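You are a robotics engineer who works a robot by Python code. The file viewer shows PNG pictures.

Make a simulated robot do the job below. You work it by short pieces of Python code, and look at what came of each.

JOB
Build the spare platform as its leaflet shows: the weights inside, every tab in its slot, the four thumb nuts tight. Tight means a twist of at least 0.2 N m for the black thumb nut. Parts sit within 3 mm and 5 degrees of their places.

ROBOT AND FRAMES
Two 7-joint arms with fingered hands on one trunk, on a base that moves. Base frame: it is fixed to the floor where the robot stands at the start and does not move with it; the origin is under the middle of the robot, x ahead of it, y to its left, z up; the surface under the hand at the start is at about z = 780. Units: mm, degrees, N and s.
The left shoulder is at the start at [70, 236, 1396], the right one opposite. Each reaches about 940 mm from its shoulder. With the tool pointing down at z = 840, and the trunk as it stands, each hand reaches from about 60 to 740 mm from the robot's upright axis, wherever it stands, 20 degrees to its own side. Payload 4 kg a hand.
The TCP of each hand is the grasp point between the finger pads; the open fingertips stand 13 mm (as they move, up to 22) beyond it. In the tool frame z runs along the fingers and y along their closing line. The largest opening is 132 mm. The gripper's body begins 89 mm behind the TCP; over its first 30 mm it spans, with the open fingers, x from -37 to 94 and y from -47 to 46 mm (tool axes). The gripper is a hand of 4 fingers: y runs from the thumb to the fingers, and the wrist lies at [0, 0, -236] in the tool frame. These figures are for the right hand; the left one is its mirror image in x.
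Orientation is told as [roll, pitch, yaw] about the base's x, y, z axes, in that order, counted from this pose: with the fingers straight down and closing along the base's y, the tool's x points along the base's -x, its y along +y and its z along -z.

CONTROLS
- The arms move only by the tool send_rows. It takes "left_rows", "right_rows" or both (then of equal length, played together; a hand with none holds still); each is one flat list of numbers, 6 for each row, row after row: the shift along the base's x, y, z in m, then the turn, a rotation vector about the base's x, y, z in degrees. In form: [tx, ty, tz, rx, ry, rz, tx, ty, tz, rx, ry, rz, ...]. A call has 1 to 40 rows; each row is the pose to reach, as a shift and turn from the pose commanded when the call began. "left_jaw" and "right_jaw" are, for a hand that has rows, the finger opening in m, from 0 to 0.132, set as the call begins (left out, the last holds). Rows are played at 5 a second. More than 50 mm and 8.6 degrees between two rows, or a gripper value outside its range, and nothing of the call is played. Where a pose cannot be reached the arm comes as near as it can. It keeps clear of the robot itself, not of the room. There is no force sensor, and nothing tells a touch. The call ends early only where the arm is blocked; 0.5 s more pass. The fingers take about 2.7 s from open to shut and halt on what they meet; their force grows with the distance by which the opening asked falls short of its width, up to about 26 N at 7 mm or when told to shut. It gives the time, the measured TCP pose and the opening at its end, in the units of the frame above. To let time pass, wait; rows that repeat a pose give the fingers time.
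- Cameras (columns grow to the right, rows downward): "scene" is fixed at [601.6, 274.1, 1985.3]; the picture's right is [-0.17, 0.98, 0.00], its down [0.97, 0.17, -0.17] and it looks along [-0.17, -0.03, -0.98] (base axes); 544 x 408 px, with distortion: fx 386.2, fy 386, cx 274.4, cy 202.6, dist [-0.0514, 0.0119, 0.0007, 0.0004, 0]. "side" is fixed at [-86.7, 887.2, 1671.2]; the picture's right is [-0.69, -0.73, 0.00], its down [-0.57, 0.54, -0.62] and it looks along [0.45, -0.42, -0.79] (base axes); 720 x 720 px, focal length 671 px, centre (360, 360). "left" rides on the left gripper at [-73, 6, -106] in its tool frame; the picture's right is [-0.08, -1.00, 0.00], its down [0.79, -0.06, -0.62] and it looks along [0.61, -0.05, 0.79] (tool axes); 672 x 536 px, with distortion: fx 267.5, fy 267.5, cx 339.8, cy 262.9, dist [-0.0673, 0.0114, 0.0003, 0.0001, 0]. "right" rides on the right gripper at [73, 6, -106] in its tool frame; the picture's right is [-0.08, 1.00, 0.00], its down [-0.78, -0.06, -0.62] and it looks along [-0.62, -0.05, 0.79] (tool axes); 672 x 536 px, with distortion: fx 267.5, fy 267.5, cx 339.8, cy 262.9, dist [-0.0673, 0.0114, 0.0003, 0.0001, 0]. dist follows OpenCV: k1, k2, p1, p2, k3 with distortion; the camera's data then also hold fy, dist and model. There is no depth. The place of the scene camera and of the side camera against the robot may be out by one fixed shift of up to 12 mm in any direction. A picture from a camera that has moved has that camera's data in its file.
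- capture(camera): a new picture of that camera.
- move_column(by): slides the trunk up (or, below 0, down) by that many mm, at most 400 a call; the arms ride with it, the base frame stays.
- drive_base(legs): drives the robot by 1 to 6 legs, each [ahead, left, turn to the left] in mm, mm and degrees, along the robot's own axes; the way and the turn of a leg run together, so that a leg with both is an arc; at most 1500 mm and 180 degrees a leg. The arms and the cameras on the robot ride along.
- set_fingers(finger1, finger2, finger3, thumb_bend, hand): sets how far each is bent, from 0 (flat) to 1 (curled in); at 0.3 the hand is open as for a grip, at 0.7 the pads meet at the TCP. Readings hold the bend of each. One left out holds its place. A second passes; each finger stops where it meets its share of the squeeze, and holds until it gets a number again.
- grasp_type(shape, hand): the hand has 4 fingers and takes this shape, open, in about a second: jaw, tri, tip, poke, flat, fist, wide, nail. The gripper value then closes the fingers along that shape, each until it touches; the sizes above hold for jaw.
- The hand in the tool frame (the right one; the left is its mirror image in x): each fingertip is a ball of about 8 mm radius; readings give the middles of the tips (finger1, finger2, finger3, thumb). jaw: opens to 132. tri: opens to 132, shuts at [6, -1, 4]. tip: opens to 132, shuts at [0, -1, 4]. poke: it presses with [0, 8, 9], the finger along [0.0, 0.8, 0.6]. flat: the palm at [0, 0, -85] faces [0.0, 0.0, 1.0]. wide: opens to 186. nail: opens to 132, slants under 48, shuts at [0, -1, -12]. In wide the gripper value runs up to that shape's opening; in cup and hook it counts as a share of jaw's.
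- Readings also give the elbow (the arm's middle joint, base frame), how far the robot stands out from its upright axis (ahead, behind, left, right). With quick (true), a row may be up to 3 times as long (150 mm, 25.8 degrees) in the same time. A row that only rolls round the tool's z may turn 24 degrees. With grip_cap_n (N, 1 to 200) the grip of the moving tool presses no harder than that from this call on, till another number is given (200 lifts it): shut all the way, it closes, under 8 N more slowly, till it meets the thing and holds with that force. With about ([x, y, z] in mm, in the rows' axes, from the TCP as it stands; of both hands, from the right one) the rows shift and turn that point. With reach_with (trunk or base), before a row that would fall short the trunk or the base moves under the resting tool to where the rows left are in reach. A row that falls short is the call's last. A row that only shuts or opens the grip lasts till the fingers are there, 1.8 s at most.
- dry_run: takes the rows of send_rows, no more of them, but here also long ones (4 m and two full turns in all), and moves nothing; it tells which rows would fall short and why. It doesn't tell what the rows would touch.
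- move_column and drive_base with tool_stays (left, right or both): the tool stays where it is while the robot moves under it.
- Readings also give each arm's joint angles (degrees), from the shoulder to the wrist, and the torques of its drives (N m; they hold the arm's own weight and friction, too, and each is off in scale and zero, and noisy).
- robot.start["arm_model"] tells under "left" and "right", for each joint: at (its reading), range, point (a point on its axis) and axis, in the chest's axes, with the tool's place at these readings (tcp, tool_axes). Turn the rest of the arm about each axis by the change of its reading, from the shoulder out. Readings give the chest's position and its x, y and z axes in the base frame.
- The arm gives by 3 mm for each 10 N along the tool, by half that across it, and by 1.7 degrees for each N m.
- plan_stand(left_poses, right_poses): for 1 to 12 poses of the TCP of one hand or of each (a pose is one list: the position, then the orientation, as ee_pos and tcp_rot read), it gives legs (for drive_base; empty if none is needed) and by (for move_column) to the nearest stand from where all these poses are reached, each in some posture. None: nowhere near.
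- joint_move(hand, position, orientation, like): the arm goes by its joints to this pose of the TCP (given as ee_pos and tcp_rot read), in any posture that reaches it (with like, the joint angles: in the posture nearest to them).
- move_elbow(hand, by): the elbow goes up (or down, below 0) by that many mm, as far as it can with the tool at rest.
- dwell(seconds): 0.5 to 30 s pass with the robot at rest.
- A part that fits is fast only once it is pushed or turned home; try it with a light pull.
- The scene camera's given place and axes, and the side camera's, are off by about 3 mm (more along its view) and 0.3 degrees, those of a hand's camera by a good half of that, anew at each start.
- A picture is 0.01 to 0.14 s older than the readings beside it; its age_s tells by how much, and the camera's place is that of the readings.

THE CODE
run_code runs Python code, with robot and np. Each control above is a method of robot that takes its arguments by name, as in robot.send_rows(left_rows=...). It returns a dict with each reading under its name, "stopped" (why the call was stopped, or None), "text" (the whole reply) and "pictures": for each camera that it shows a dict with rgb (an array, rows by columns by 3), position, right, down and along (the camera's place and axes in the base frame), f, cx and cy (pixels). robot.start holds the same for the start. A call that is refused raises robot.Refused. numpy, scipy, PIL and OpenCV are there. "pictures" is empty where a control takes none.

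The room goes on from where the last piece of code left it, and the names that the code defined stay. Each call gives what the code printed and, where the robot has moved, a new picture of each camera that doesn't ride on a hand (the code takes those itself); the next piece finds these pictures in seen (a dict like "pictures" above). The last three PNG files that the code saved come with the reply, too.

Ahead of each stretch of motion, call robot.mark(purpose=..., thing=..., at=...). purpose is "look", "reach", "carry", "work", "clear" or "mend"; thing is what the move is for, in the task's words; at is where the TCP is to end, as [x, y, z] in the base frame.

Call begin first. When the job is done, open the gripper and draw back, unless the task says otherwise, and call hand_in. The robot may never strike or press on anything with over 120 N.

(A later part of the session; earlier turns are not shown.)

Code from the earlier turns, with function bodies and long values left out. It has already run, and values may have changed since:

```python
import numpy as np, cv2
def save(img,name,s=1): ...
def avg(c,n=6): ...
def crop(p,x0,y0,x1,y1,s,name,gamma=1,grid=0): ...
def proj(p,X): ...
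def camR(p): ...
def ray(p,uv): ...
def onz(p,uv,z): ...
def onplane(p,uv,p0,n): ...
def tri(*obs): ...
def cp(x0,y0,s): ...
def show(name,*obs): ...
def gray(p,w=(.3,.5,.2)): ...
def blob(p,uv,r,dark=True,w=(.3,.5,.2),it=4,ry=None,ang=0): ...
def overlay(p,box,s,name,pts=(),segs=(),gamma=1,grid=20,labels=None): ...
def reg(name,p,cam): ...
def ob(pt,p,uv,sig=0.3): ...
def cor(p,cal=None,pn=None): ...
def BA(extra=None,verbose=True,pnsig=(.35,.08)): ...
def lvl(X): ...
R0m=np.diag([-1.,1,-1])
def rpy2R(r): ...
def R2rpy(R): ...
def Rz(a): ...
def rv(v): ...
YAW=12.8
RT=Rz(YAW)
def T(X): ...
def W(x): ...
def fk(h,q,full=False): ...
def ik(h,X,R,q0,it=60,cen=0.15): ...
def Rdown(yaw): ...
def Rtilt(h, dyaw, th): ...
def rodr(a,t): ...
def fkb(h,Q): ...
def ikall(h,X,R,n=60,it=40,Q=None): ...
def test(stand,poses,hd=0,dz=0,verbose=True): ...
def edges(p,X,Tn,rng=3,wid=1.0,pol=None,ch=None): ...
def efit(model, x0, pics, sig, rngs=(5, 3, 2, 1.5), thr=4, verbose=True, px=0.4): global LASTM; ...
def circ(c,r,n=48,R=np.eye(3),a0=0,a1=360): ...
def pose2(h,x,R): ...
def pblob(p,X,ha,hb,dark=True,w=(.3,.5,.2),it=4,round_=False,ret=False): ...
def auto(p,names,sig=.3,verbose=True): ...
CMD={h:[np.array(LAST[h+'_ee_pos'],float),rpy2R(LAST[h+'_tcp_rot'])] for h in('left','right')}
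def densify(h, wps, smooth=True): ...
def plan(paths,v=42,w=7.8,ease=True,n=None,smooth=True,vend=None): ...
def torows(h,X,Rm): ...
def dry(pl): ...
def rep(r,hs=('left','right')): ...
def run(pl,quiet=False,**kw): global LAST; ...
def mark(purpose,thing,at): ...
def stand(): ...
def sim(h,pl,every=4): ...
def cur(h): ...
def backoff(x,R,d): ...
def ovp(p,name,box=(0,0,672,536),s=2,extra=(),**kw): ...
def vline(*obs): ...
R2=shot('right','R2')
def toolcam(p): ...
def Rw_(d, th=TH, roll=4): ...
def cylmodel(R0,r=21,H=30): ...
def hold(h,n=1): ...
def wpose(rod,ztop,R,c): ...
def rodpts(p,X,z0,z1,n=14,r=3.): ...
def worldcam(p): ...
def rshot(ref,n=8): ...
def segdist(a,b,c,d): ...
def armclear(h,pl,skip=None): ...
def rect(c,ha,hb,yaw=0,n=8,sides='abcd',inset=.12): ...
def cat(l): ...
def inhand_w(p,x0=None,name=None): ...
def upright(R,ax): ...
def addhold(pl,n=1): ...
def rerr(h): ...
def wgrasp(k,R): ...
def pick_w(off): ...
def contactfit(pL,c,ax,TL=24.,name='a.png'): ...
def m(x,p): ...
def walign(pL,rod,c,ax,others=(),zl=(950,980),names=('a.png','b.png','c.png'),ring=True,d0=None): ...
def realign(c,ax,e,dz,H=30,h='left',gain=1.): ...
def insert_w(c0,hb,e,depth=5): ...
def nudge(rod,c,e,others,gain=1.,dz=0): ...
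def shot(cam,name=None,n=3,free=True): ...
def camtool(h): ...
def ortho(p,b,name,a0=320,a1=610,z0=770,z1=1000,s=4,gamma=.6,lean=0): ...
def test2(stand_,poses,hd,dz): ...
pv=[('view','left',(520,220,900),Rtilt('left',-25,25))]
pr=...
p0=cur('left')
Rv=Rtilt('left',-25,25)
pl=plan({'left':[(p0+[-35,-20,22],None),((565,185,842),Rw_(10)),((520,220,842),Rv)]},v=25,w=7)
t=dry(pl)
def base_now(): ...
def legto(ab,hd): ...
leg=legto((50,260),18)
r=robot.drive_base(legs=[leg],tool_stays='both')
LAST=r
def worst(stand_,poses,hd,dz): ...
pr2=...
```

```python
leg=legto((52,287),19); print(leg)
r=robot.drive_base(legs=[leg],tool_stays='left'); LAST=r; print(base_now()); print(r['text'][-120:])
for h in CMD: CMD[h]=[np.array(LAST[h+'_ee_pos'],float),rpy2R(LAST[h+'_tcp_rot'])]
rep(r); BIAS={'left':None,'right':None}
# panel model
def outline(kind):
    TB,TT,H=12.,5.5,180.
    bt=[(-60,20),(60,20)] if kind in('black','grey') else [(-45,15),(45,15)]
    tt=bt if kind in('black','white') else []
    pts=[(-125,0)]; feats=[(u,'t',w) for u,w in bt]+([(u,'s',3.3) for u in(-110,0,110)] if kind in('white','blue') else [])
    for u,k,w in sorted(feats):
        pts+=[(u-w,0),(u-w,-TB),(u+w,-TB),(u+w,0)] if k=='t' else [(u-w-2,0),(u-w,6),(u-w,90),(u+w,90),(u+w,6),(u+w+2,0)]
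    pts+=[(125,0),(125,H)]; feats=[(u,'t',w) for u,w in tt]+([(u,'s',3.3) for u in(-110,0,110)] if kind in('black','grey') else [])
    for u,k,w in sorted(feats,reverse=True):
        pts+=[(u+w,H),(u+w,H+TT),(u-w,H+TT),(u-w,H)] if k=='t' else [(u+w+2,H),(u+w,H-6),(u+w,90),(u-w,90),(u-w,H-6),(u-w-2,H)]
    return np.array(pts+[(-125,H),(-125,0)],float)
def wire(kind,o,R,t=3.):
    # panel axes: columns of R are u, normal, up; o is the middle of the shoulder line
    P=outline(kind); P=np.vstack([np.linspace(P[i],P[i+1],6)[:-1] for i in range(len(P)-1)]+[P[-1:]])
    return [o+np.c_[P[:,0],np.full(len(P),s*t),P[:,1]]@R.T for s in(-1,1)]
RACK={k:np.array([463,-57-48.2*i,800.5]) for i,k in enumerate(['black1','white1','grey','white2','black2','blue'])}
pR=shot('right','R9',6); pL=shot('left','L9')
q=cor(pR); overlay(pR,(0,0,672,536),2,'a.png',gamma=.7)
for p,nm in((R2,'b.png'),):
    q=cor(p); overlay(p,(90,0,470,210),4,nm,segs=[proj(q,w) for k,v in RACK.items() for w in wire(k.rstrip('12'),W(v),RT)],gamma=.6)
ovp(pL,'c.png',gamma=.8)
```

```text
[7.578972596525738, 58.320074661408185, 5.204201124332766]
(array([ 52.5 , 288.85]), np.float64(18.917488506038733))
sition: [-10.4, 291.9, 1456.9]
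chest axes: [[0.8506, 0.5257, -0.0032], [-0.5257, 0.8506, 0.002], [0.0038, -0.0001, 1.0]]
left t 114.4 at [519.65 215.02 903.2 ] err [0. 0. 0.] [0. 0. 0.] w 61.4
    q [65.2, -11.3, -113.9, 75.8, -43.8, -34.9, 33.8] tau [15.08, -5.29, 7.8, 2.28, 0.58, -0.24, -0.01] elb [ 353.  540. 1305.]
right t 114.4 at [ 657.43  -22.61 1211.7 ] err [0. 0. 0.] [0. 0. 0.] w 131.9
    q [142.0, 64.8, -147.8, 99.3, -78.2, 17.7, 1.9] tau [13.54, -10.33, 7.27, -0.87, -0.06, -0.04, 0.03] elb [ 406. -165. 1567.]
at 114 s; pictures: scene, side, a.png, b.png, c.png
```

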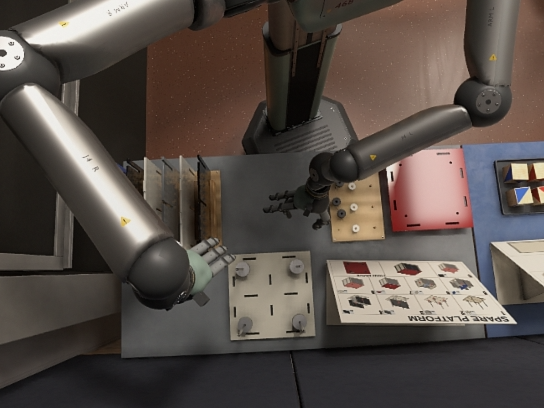

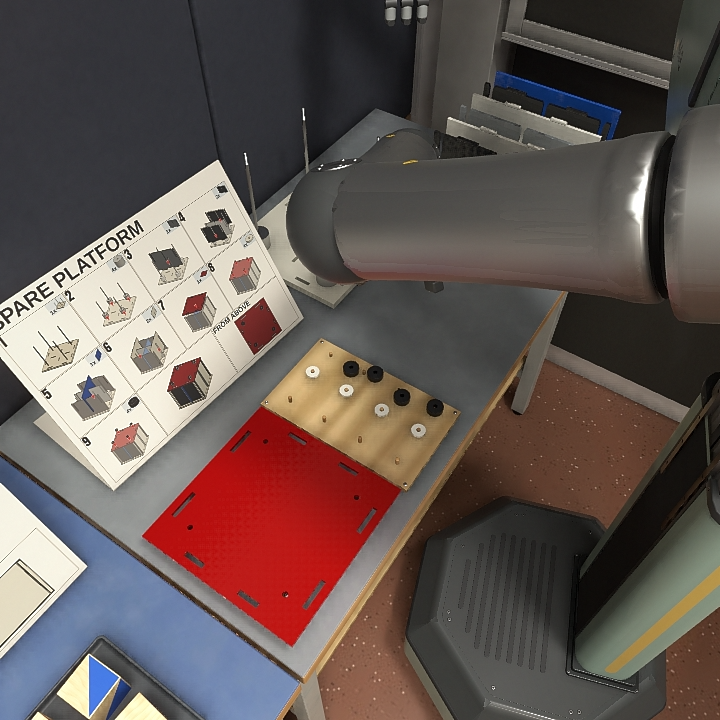

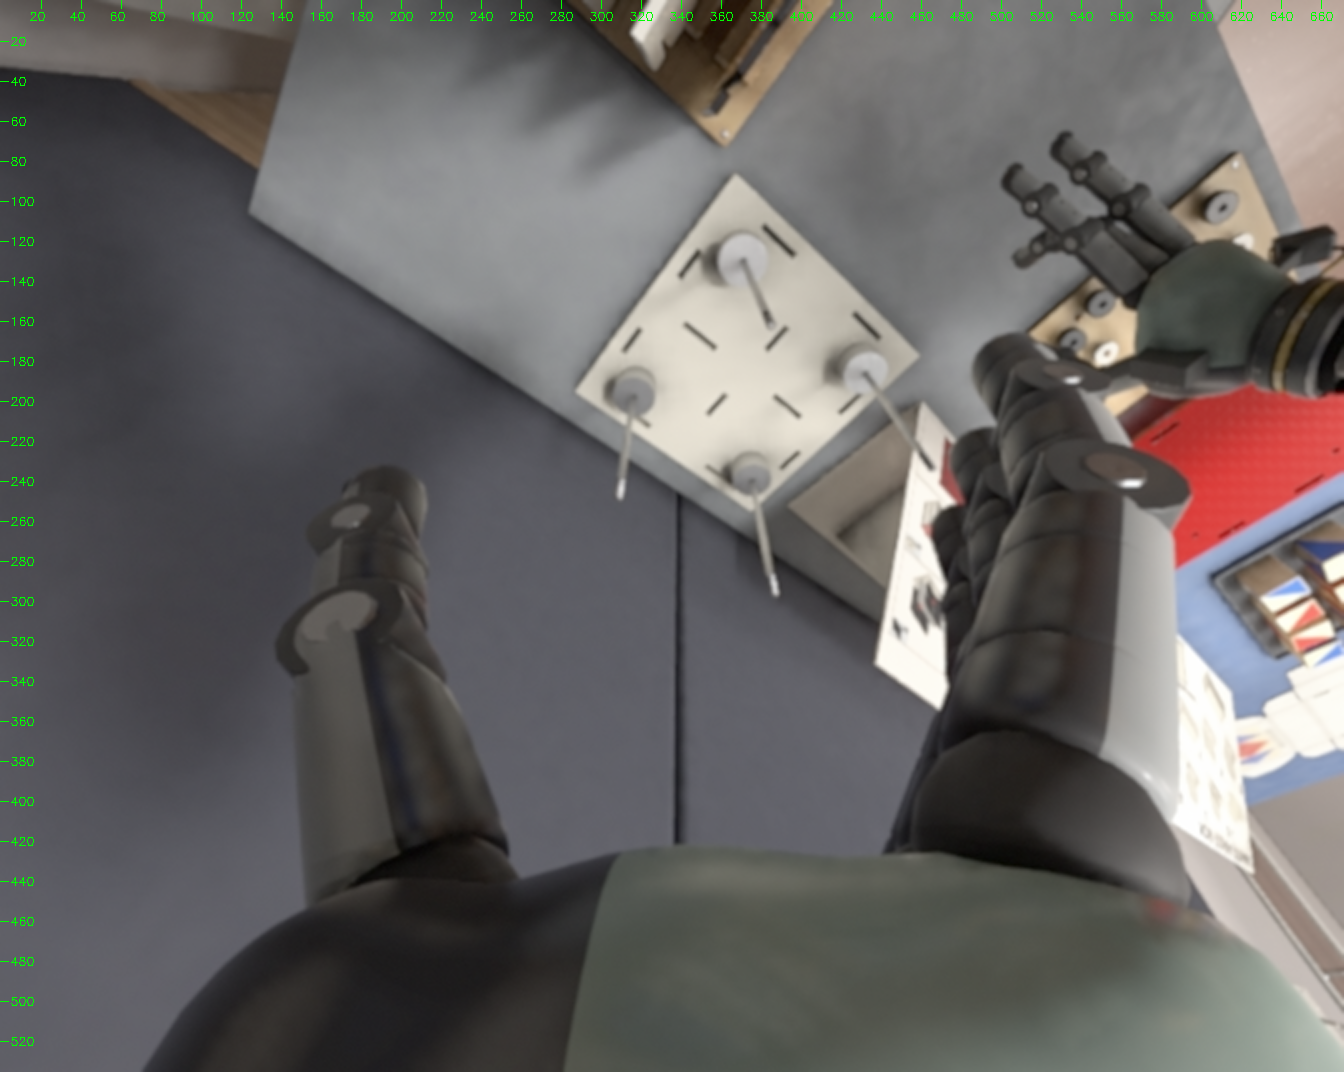

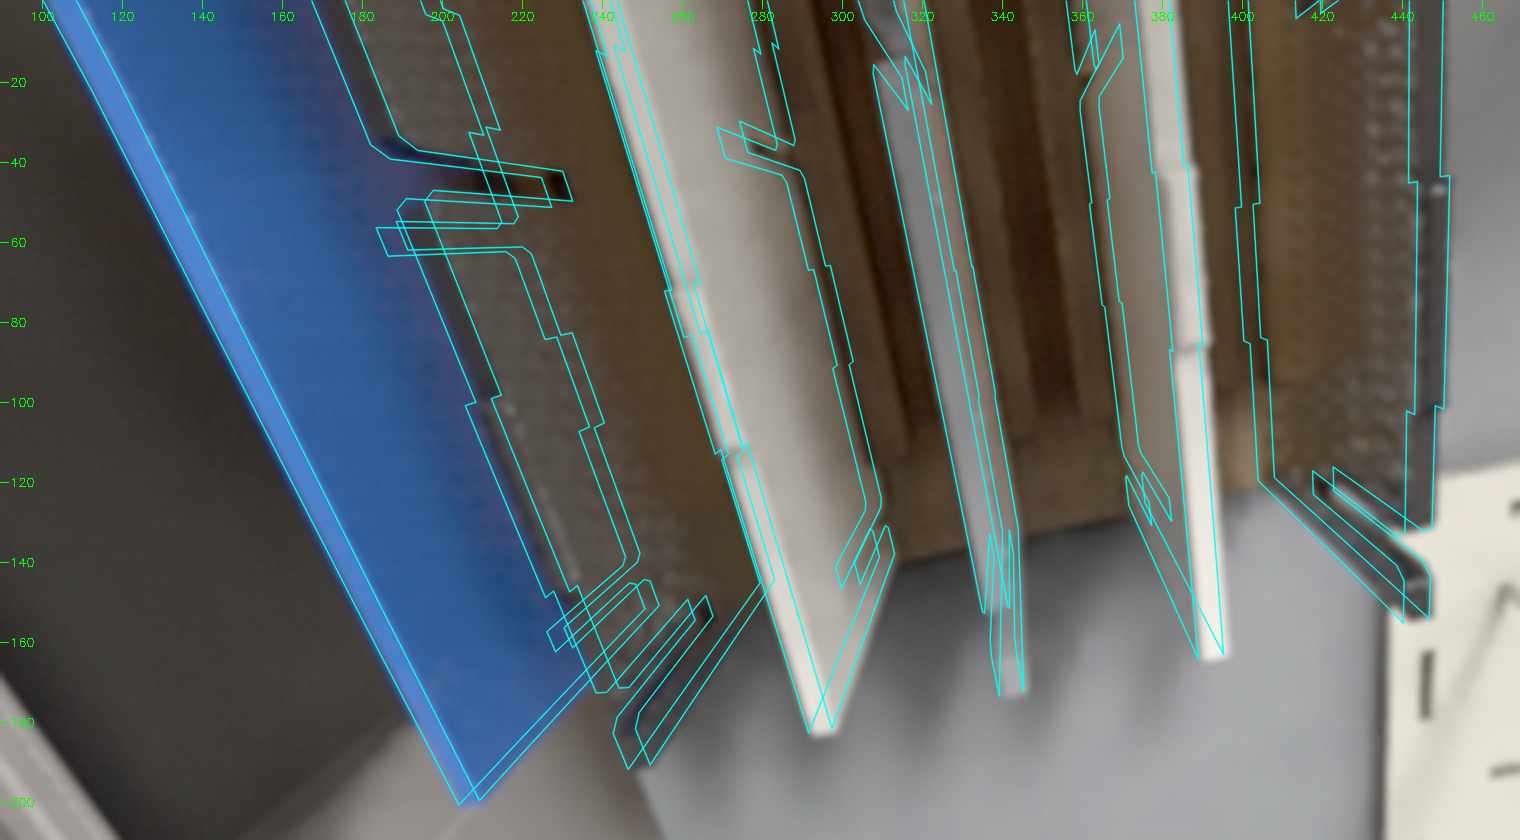

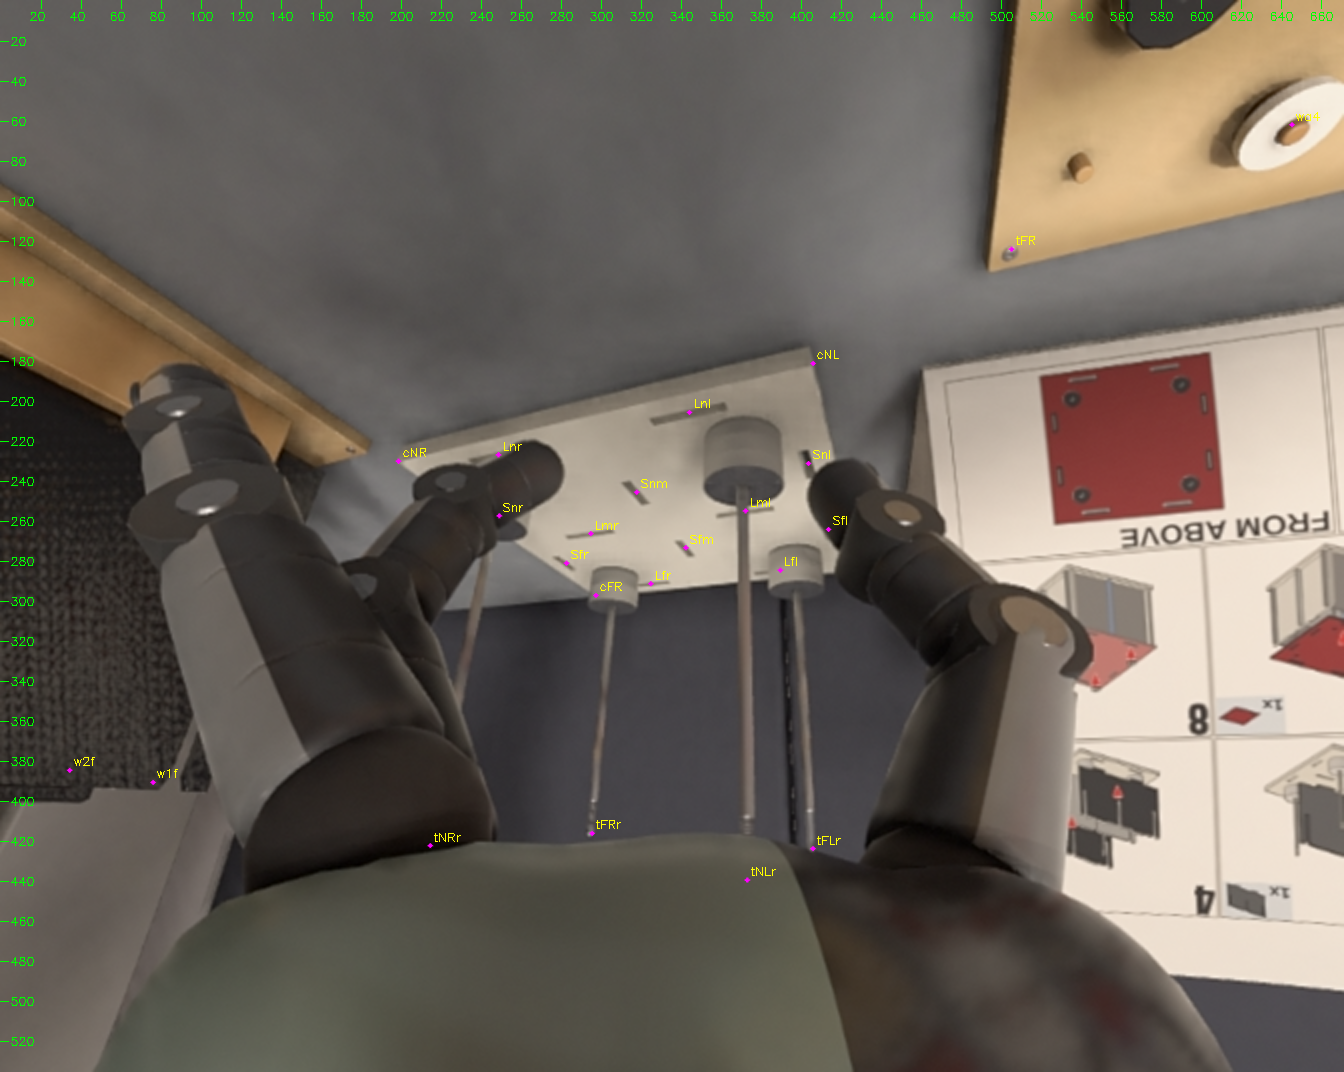

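```python
ROLL=4
def Rpan(yaw): return Rz(YAW+yaw)@rv([ROLL,0,0])@R0m
PTIP=np.array([0,-1.5,4.5])
def pgrasp(o,du,dep=15): return o+[du,0,180-dep]-T(Rpan(0)@PTIP)
g=pgrasp(RACK['grey'],11.5); print(g)
pl=addhold(plan({'right':[((540,-120,1110),Rpan(15)),(g+[0,0,38],Rpan(0))]},v=35,w=7))
pl.update(hold('left',len(pl['right'][0])))
sim('right',pl,3); t=dry(pl); print(t[:200]); assert t.startswith('every')
mark('reach','grey panel',g)
r=run(pl,right_jaw=.016,left_jaw=.132); print(r['right_fingertips'],r['chest position'])
pR=shot('right','R10',6); q=worldcam(pR)
overlay(pR,(60,0,620,460),3,'a.png',segs=[proj(q,w) for k in('grey','white1','white2') for w in [x[((x-q['position'])@q['along']>.5*np.linalg.norm(x-q['position'],axis=1))] for x in wire(k.rstrip('12'),W(RACK[k]),RT)]],gamma=.6)
crop(pR,60,0,620,460,3,'b.png',.6,20)
```

```text
[ 474.5  -152.22  970.09]
0 [ 649.  -31. 1207.] [ 141.   66. -147.   99.  -79.   17.    2.] 0.1 elb [ 402. -170. 1561.]
3 [ 588.  -85. 1160.] [ 148.   86. -147.  105.  -84.    5.    8.] 62.6 elb [ 341. -227. 1476.]
6 [ 526. -128. 1092.] [ 121.  103. -124.  108.  -84.   -3.   14.] 42.9 elb [ 268. -251. 1415.]
9 [ 480. -151. 1018.] [ 116.  111. -130.  109.  -77.  -10.   17.] 0.0 elb [ 219. -256. 1393.]
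11 [ 474. -152. 1008.] [ 116.  112. -132.  109.  -75.  -11.   17.] 0.0 elb [ 214. -256. 1391.]
right hand would fall short: row 3, 4, 5, 6, 7, 8, 9, 10, 11, 12 (row 3: joint 3, 5 at its end (1 is at the shoulder); short by 20.0 mm and 3.0 degrees; another posture of the arm reaches the last pos
Traceback (most recent call last):
  File "code67", line 9, in <module>
    sim('right',pl,3); t=dry(pl); print(t[:200]); assert t.startswith('every')
                                                         ~~~~~~~~~~~~^^^^^^^^^
AssertionError
at 114 s; pictures: scene, side
```

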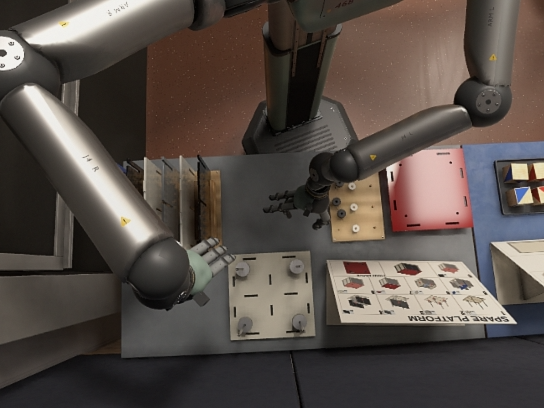

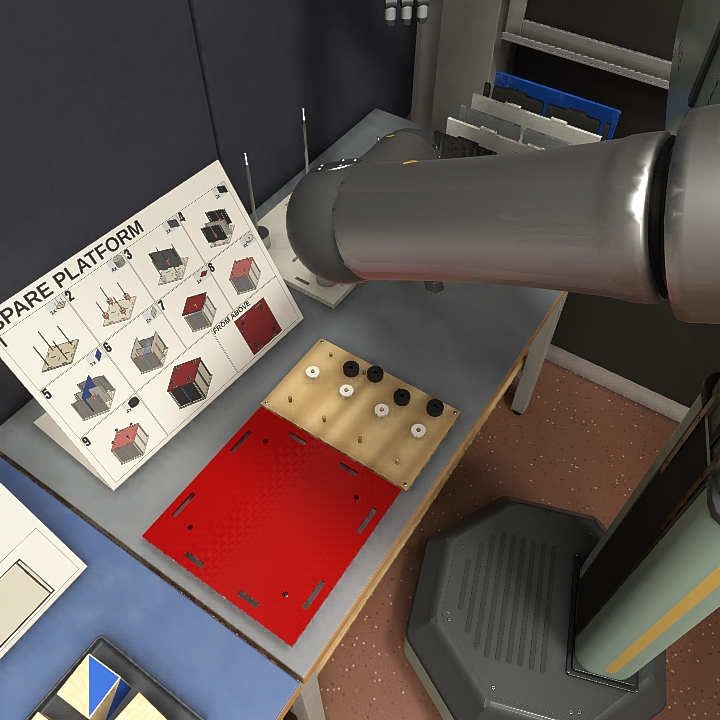

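```python
def drypath(h,wps,**kw):
    # long rows are allowed in a dry run: thin the path to 40 rows
    pl=plan({h:wps},**kw); X,R=pl[h]
    if len(X)>40: i=np.unique(np.linspace(0,len(X)-1,40).round().astype(int)); X,R=X[i],R[i]
    t=dry({h:(X,R)}); t=t.split('\n')[0]
    import re
    m_=re.search(r'row (\d+)',t)
    return t[:230]+(f'  first at {np.round(T(X[int(m_.group(1))-1]))}' if m_ and not t.startswith('every') else '')
ga=g+[0,0,38]
for wps in([((650,-70,1090),Rpan(30)),((560,-140,1025),Rpan(10)),(ga,Rpan(0))],
           [((680,-60,1080),Rpan(30)),((600,-140,1020),Rpan(10)),(ga,Rpan(0))],
           [((620,-30,1080),Rpan(30)),((520,-100,1025),Rpan(10)),(ga,Rpan(0))]):
    print(drypath('right',wps))
    print('   ',drypath('right',wps+[(g,None),(g+[0,0,50],None),((600,-152,1100),None),((700,-140,1185),None),((730,0,1190),Rpan(50)),((726,128,1185),Rpan(90)),((726,128,980),None)]))
```

```text
every row is in reach
    every row is in reach
every row is in reach
    every row is in reach
every row is in reach
    every row is in reach
at 114 s; pictures: scene, side
```

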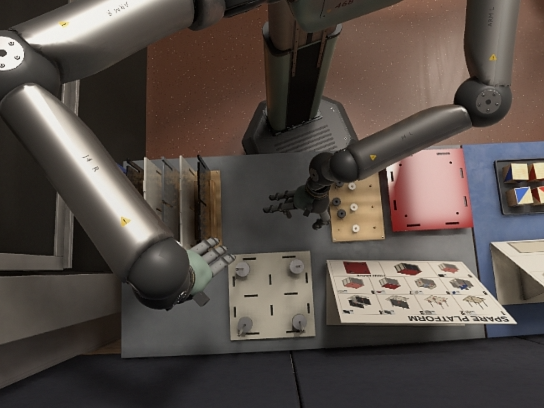

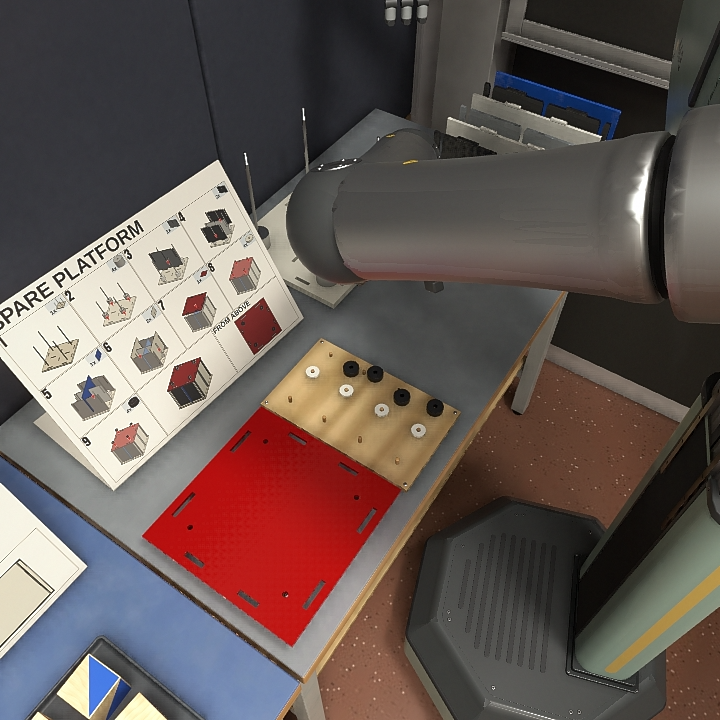

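```python
pl=addhold(plan({'right':[((640,-70,1095),Rpan(30)),((560,-138,1030),Rpan(10)),(ga,Rpan(0))]},v=30,w=7))
pl.update(hold('left',len(pl['right'][0])))
t=dry(pl); assert t.startswith('every'),t
mark('reach','grey panel',g)
r=run(pl,right_jaw=.016,left_jaw=.132); print(r['right_fingertips'],r['chest position'])
pR=shot('right','R10',6); q=worldcam(pR)
def vis(q,x): return x[((x-q['position'])@q['along']>.5*np.linalg.norm(x-q['position'],axis=1))]
overlay(pR,(60,0,620,460),3,'a.png',segs=[proj(q,vis(q,x)) for k in('grey','white1','white2') for x in wire(k.rstrip('12'),W(RACK[k]),RT)],gamma=.6)
crop(pR,60,0,620,460,3,'b.png',.6,20)
```

```text
right t 118.5 at [ 474.35 -150.02 1006.8 ] err [-0.15  2.2  -1.29] [-0.  -0.   0.2] w 14.3
    q [97.6, 108.2, -121.5, 110.8, -66.4, -6.9, 19.6] tau [2.68, -0.42, 7.32, 2.71, 0.09, 0.04, -0.04] elb [ 225. -260. 1431.]
left t 118.5 at [519.43 217.22 903.2 ] err [-0.22  2.2   0.  ] [-0.04  0.13 -0.04] w 132.1
    q [65.2, -11.0, -114.0, 75.8, -43.4, -34.8, 33.5] tau [16.12, -4.25, 7.93, 2.55, 0.76, -0.12, -0.08] elb [ 356.  542. 1306.]
[[23.6, 15.9, 5.0], [0.4, 15.7, 5.0], [-23.2, 16.0, 5.2], [0.1, -17.3, 3.9]] [-11.5, 290.2, 1459.2]
at 119 s; pictures: scene, side, a.png, b.png
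```

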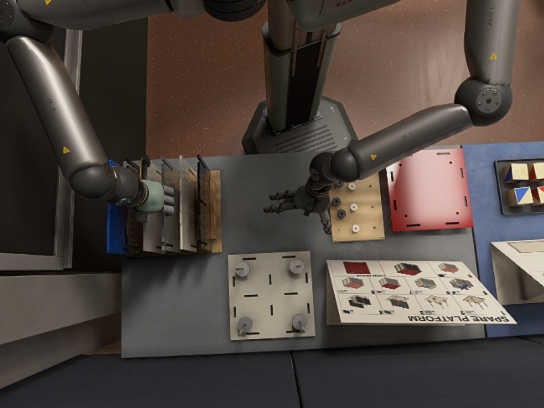

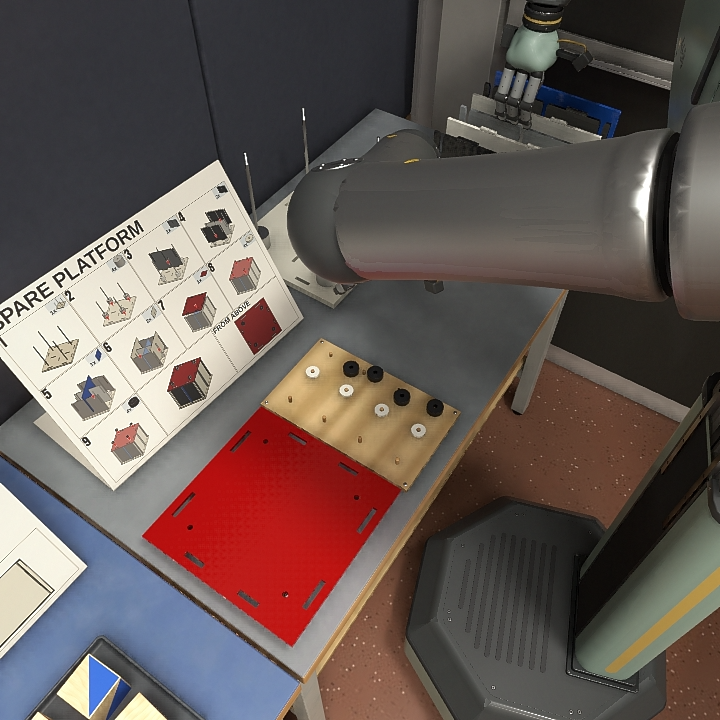

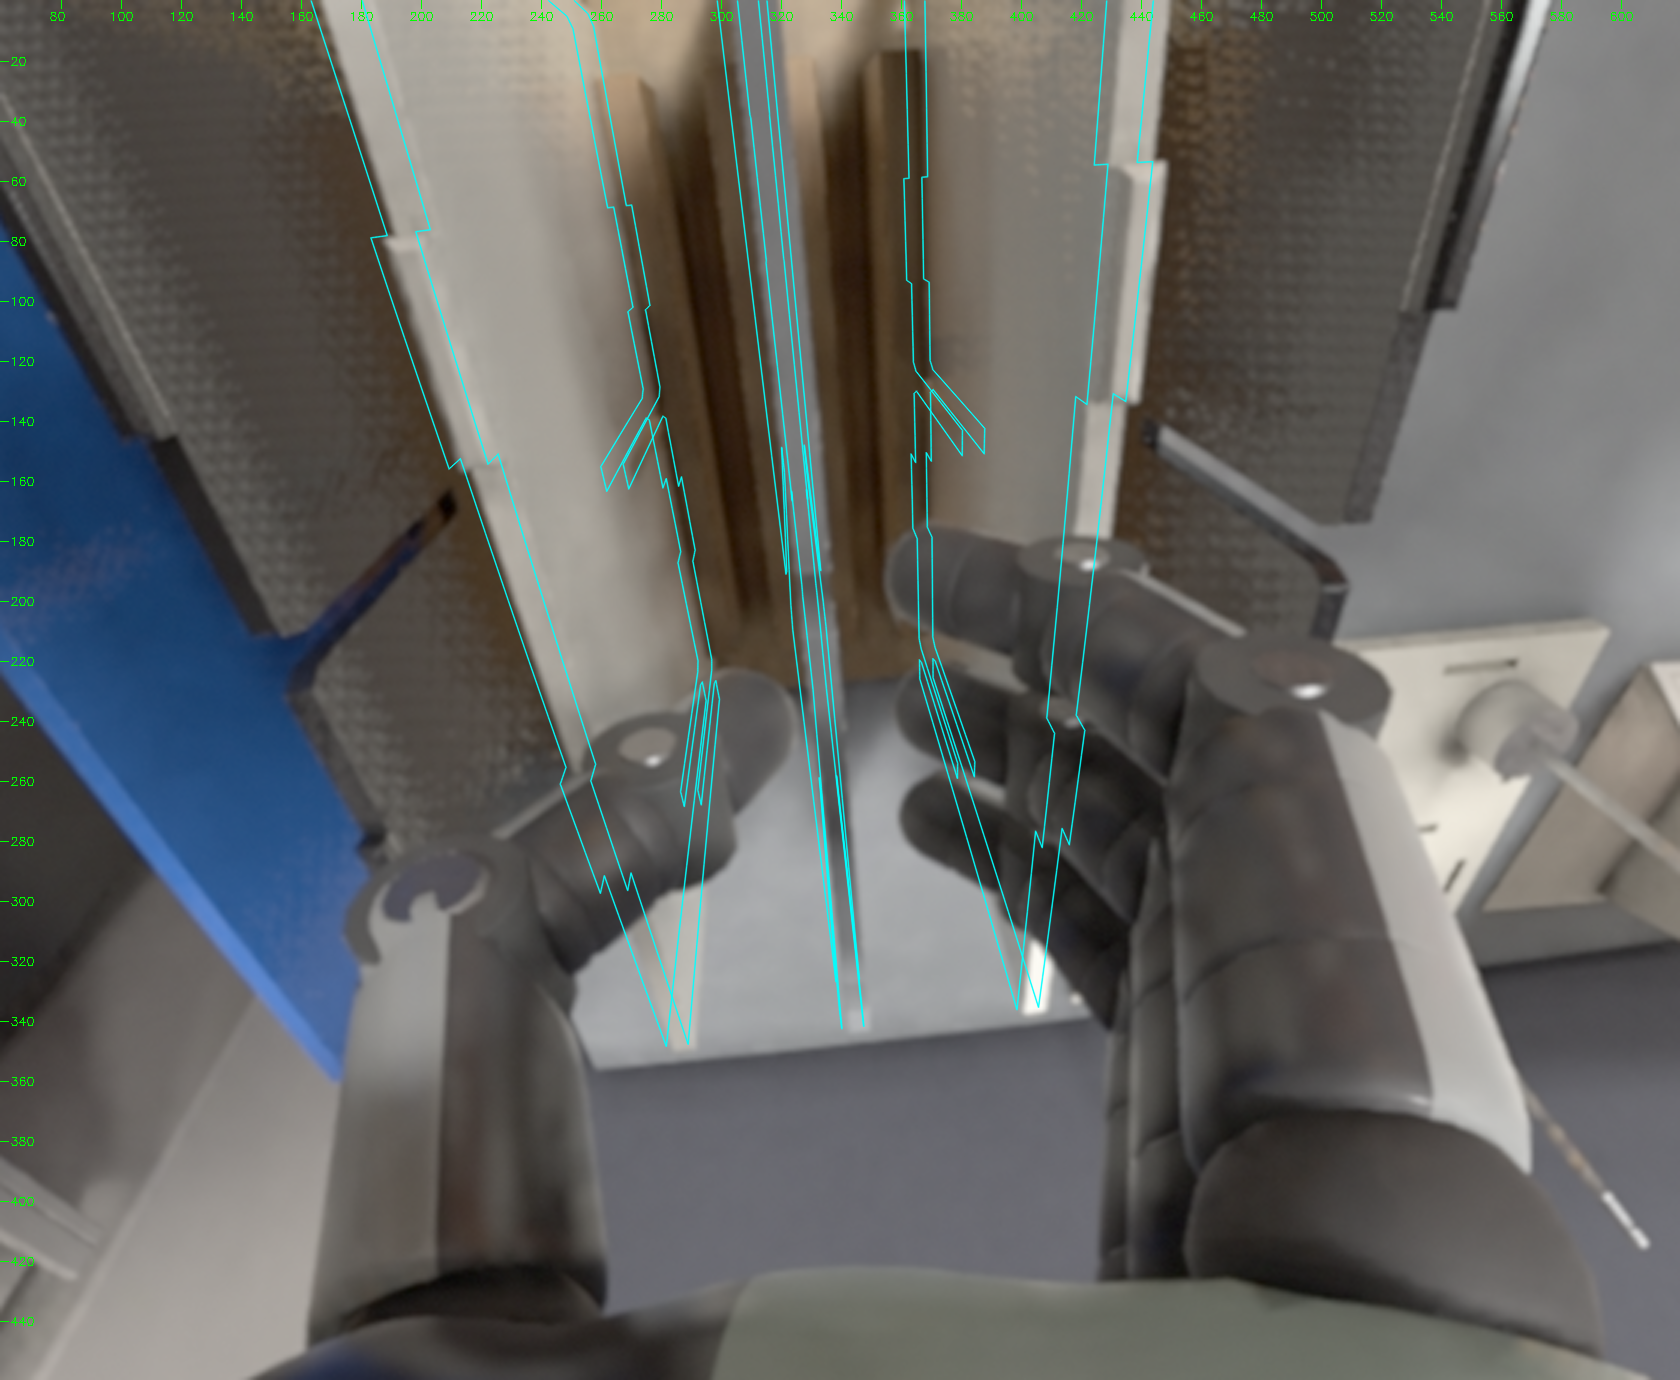

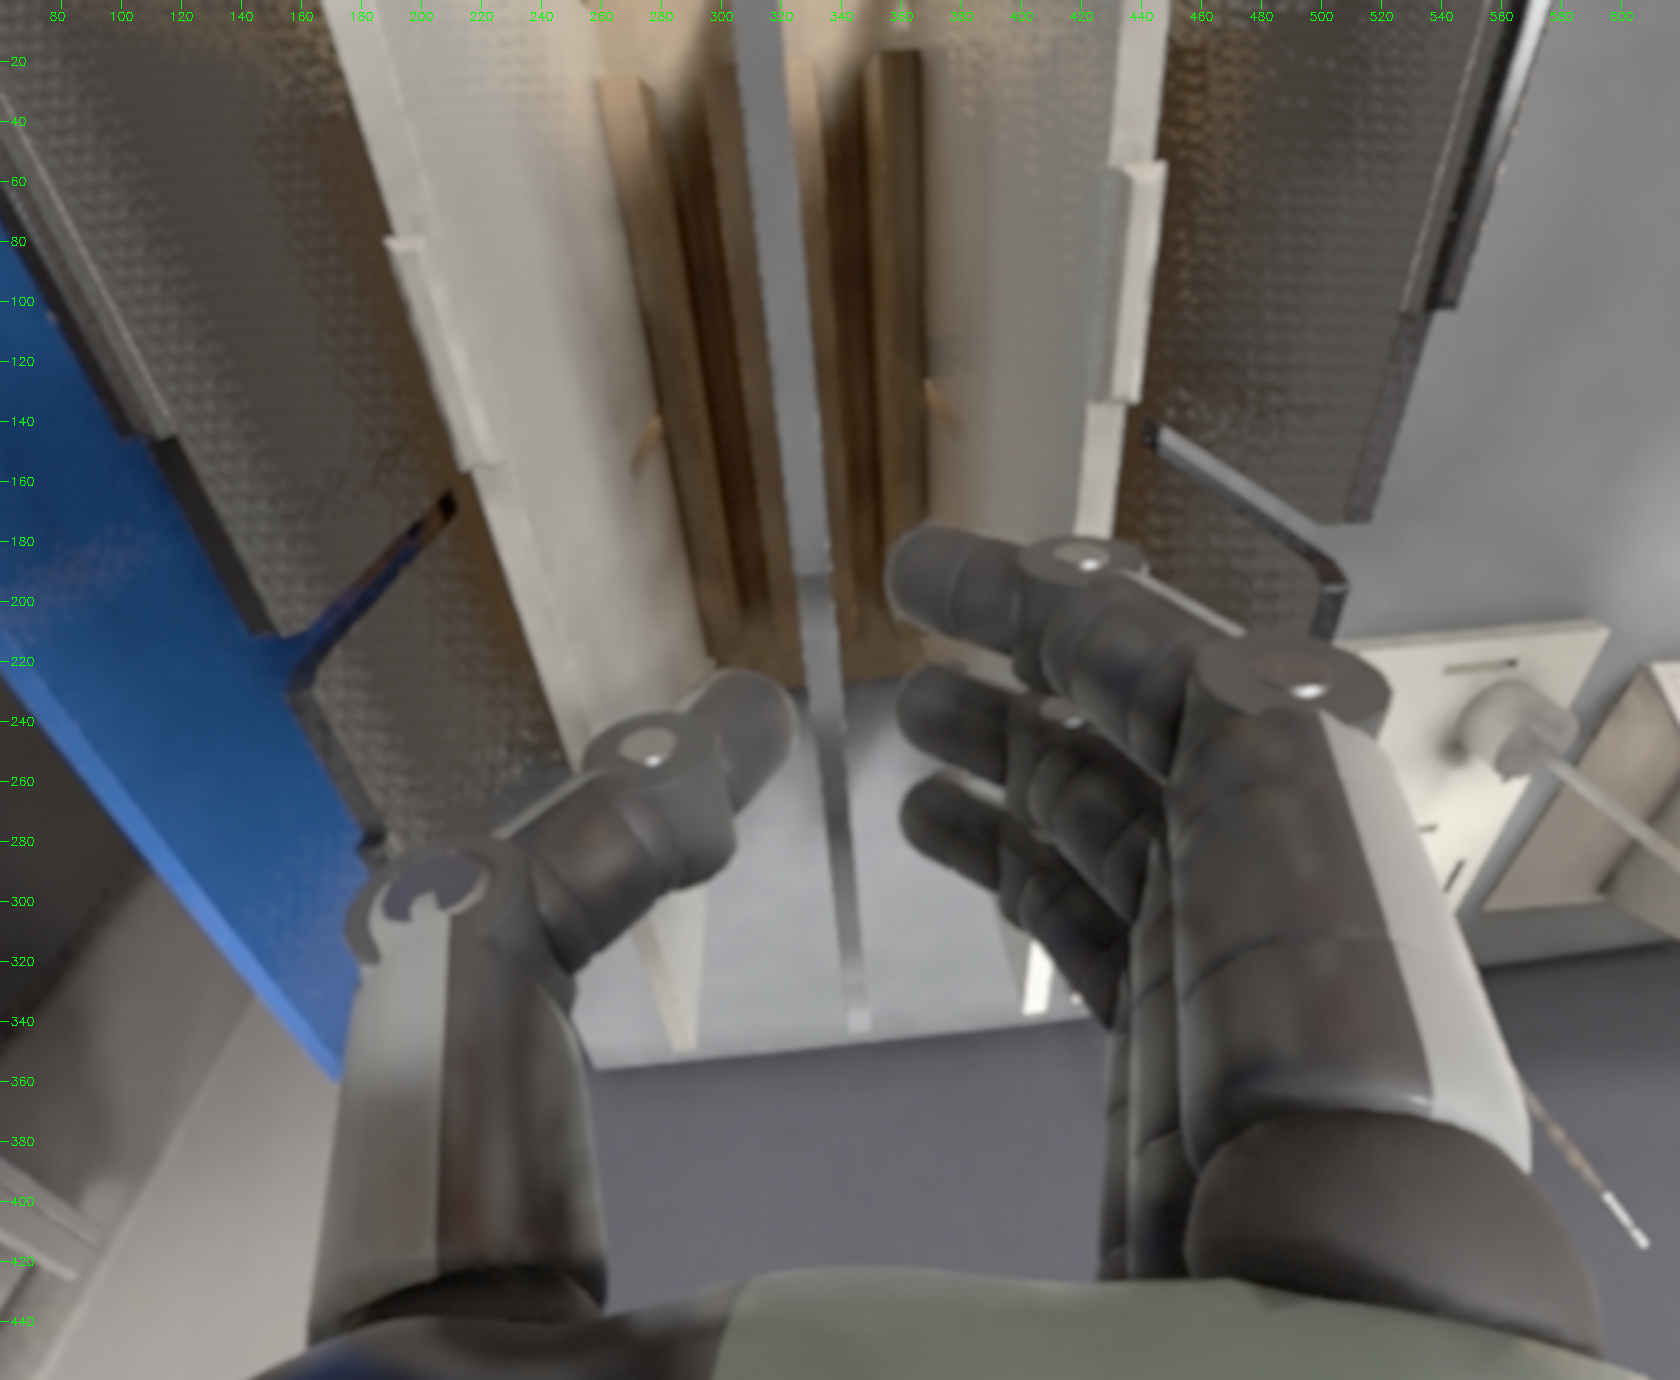

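```python
def topedge(kind,o,R,us=None,t=3.):
    us=np.r_[np.linspace(-70,-10,10),np.linspace(10,100,12)] if us is None else np.asarray(us,float)
    tabs=[(-60,20),(60,20)] if kind=='black' else [(-45,15),(45,15)] if kind=='white' else []
    v=np.full(len(us),180.); keep=np.ones(len(us),bool)
    for u,w in tabs: v[np.abs(us-u)<w]=185.5; keep&=np.abs(np.abs(us-u)-w)>3
    us,v=us[keep],v[keep]
    X=np.vstack([o+np.c_[us,np.full(len(us),s*t),v]@R.T for s in(-1,1)]); return X,np.tile(R[:,0],(len(X),1))
def rackfit(p,k,name='a.png'):
    q=worldcam(p); kind=k.rstrip('12')
    def m(x,p_): return topedge(kind,W(RACK[k]+[0,x[0],0]),RT@Rz(x[1]),t=x[2])
    best=None
    for b0 in(-2,0,2):
        x=efit(m,[b0,0,3],[q],[3,.7,.15],rngs=(4,2.5,1.5),thr=1.5,verbose=False)
        e,n,st=edges(q,*m(x,q),1.5); s=((np.abs(((proj(q,m(x,q)[0])-e)*n).sum(1))<.5)*np.minimum(st,10)).sum()
        if best is None or s>best[0]: best=(s,x)
    x=best[1]; print('rack fit',x,best[0])
    if name: overlay(p,(240,0,440,360),4,name,pts=proj(q,m(x,q)[0]),gamma=.6)
    return x
x=rackfit(pR,'grey')
err=T(pR['tcp'])-cur('right'); print('pose err',err)
g2=pgrasp(RACK['grey']+[0,x[0],0],11.5)-err*[.7,1,.7]
r=run(addhold(plan({'right':[(g2+[0,0,22],Rpan(x[1])),(g2,None)]},v=12)))
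pR=shot('right',None,4); x=rackfit(pR,'grey','b.png'); print('tips mid',T(pR['tcp']+pR['Rt']@PTIP),'panel b',RACK['grey'][1]+x[0])
crop(pR,150,60,560,400,3,'c.png',.6,20)
```

```text
rack fit [1.67 0.01 3.08] 358.7184673323586
pose err [-0.55  2.22 -1.48]
right t 120.0 at [ 475.06 -151.41  971.4 ] err [0.18 1.35 0.27] [-0.    0.    0.19] w 14.3
    q [95.5, 104.3, -127.8, 107.2, -57.6, -6.8, 18.9] tau [2.96, 0.36, 6.69, 3.0, 0.11, 0.11, -0.01] elb [ 249. -256. 1434.]
rack fit [1.51 0.01 3.05] 412.4039786067908
tips mid [ 475.11 -152.53  966.26] panel b -151.88971099060302
at 120 s; pictures: scene, side, a.png, b.png, c.png
```

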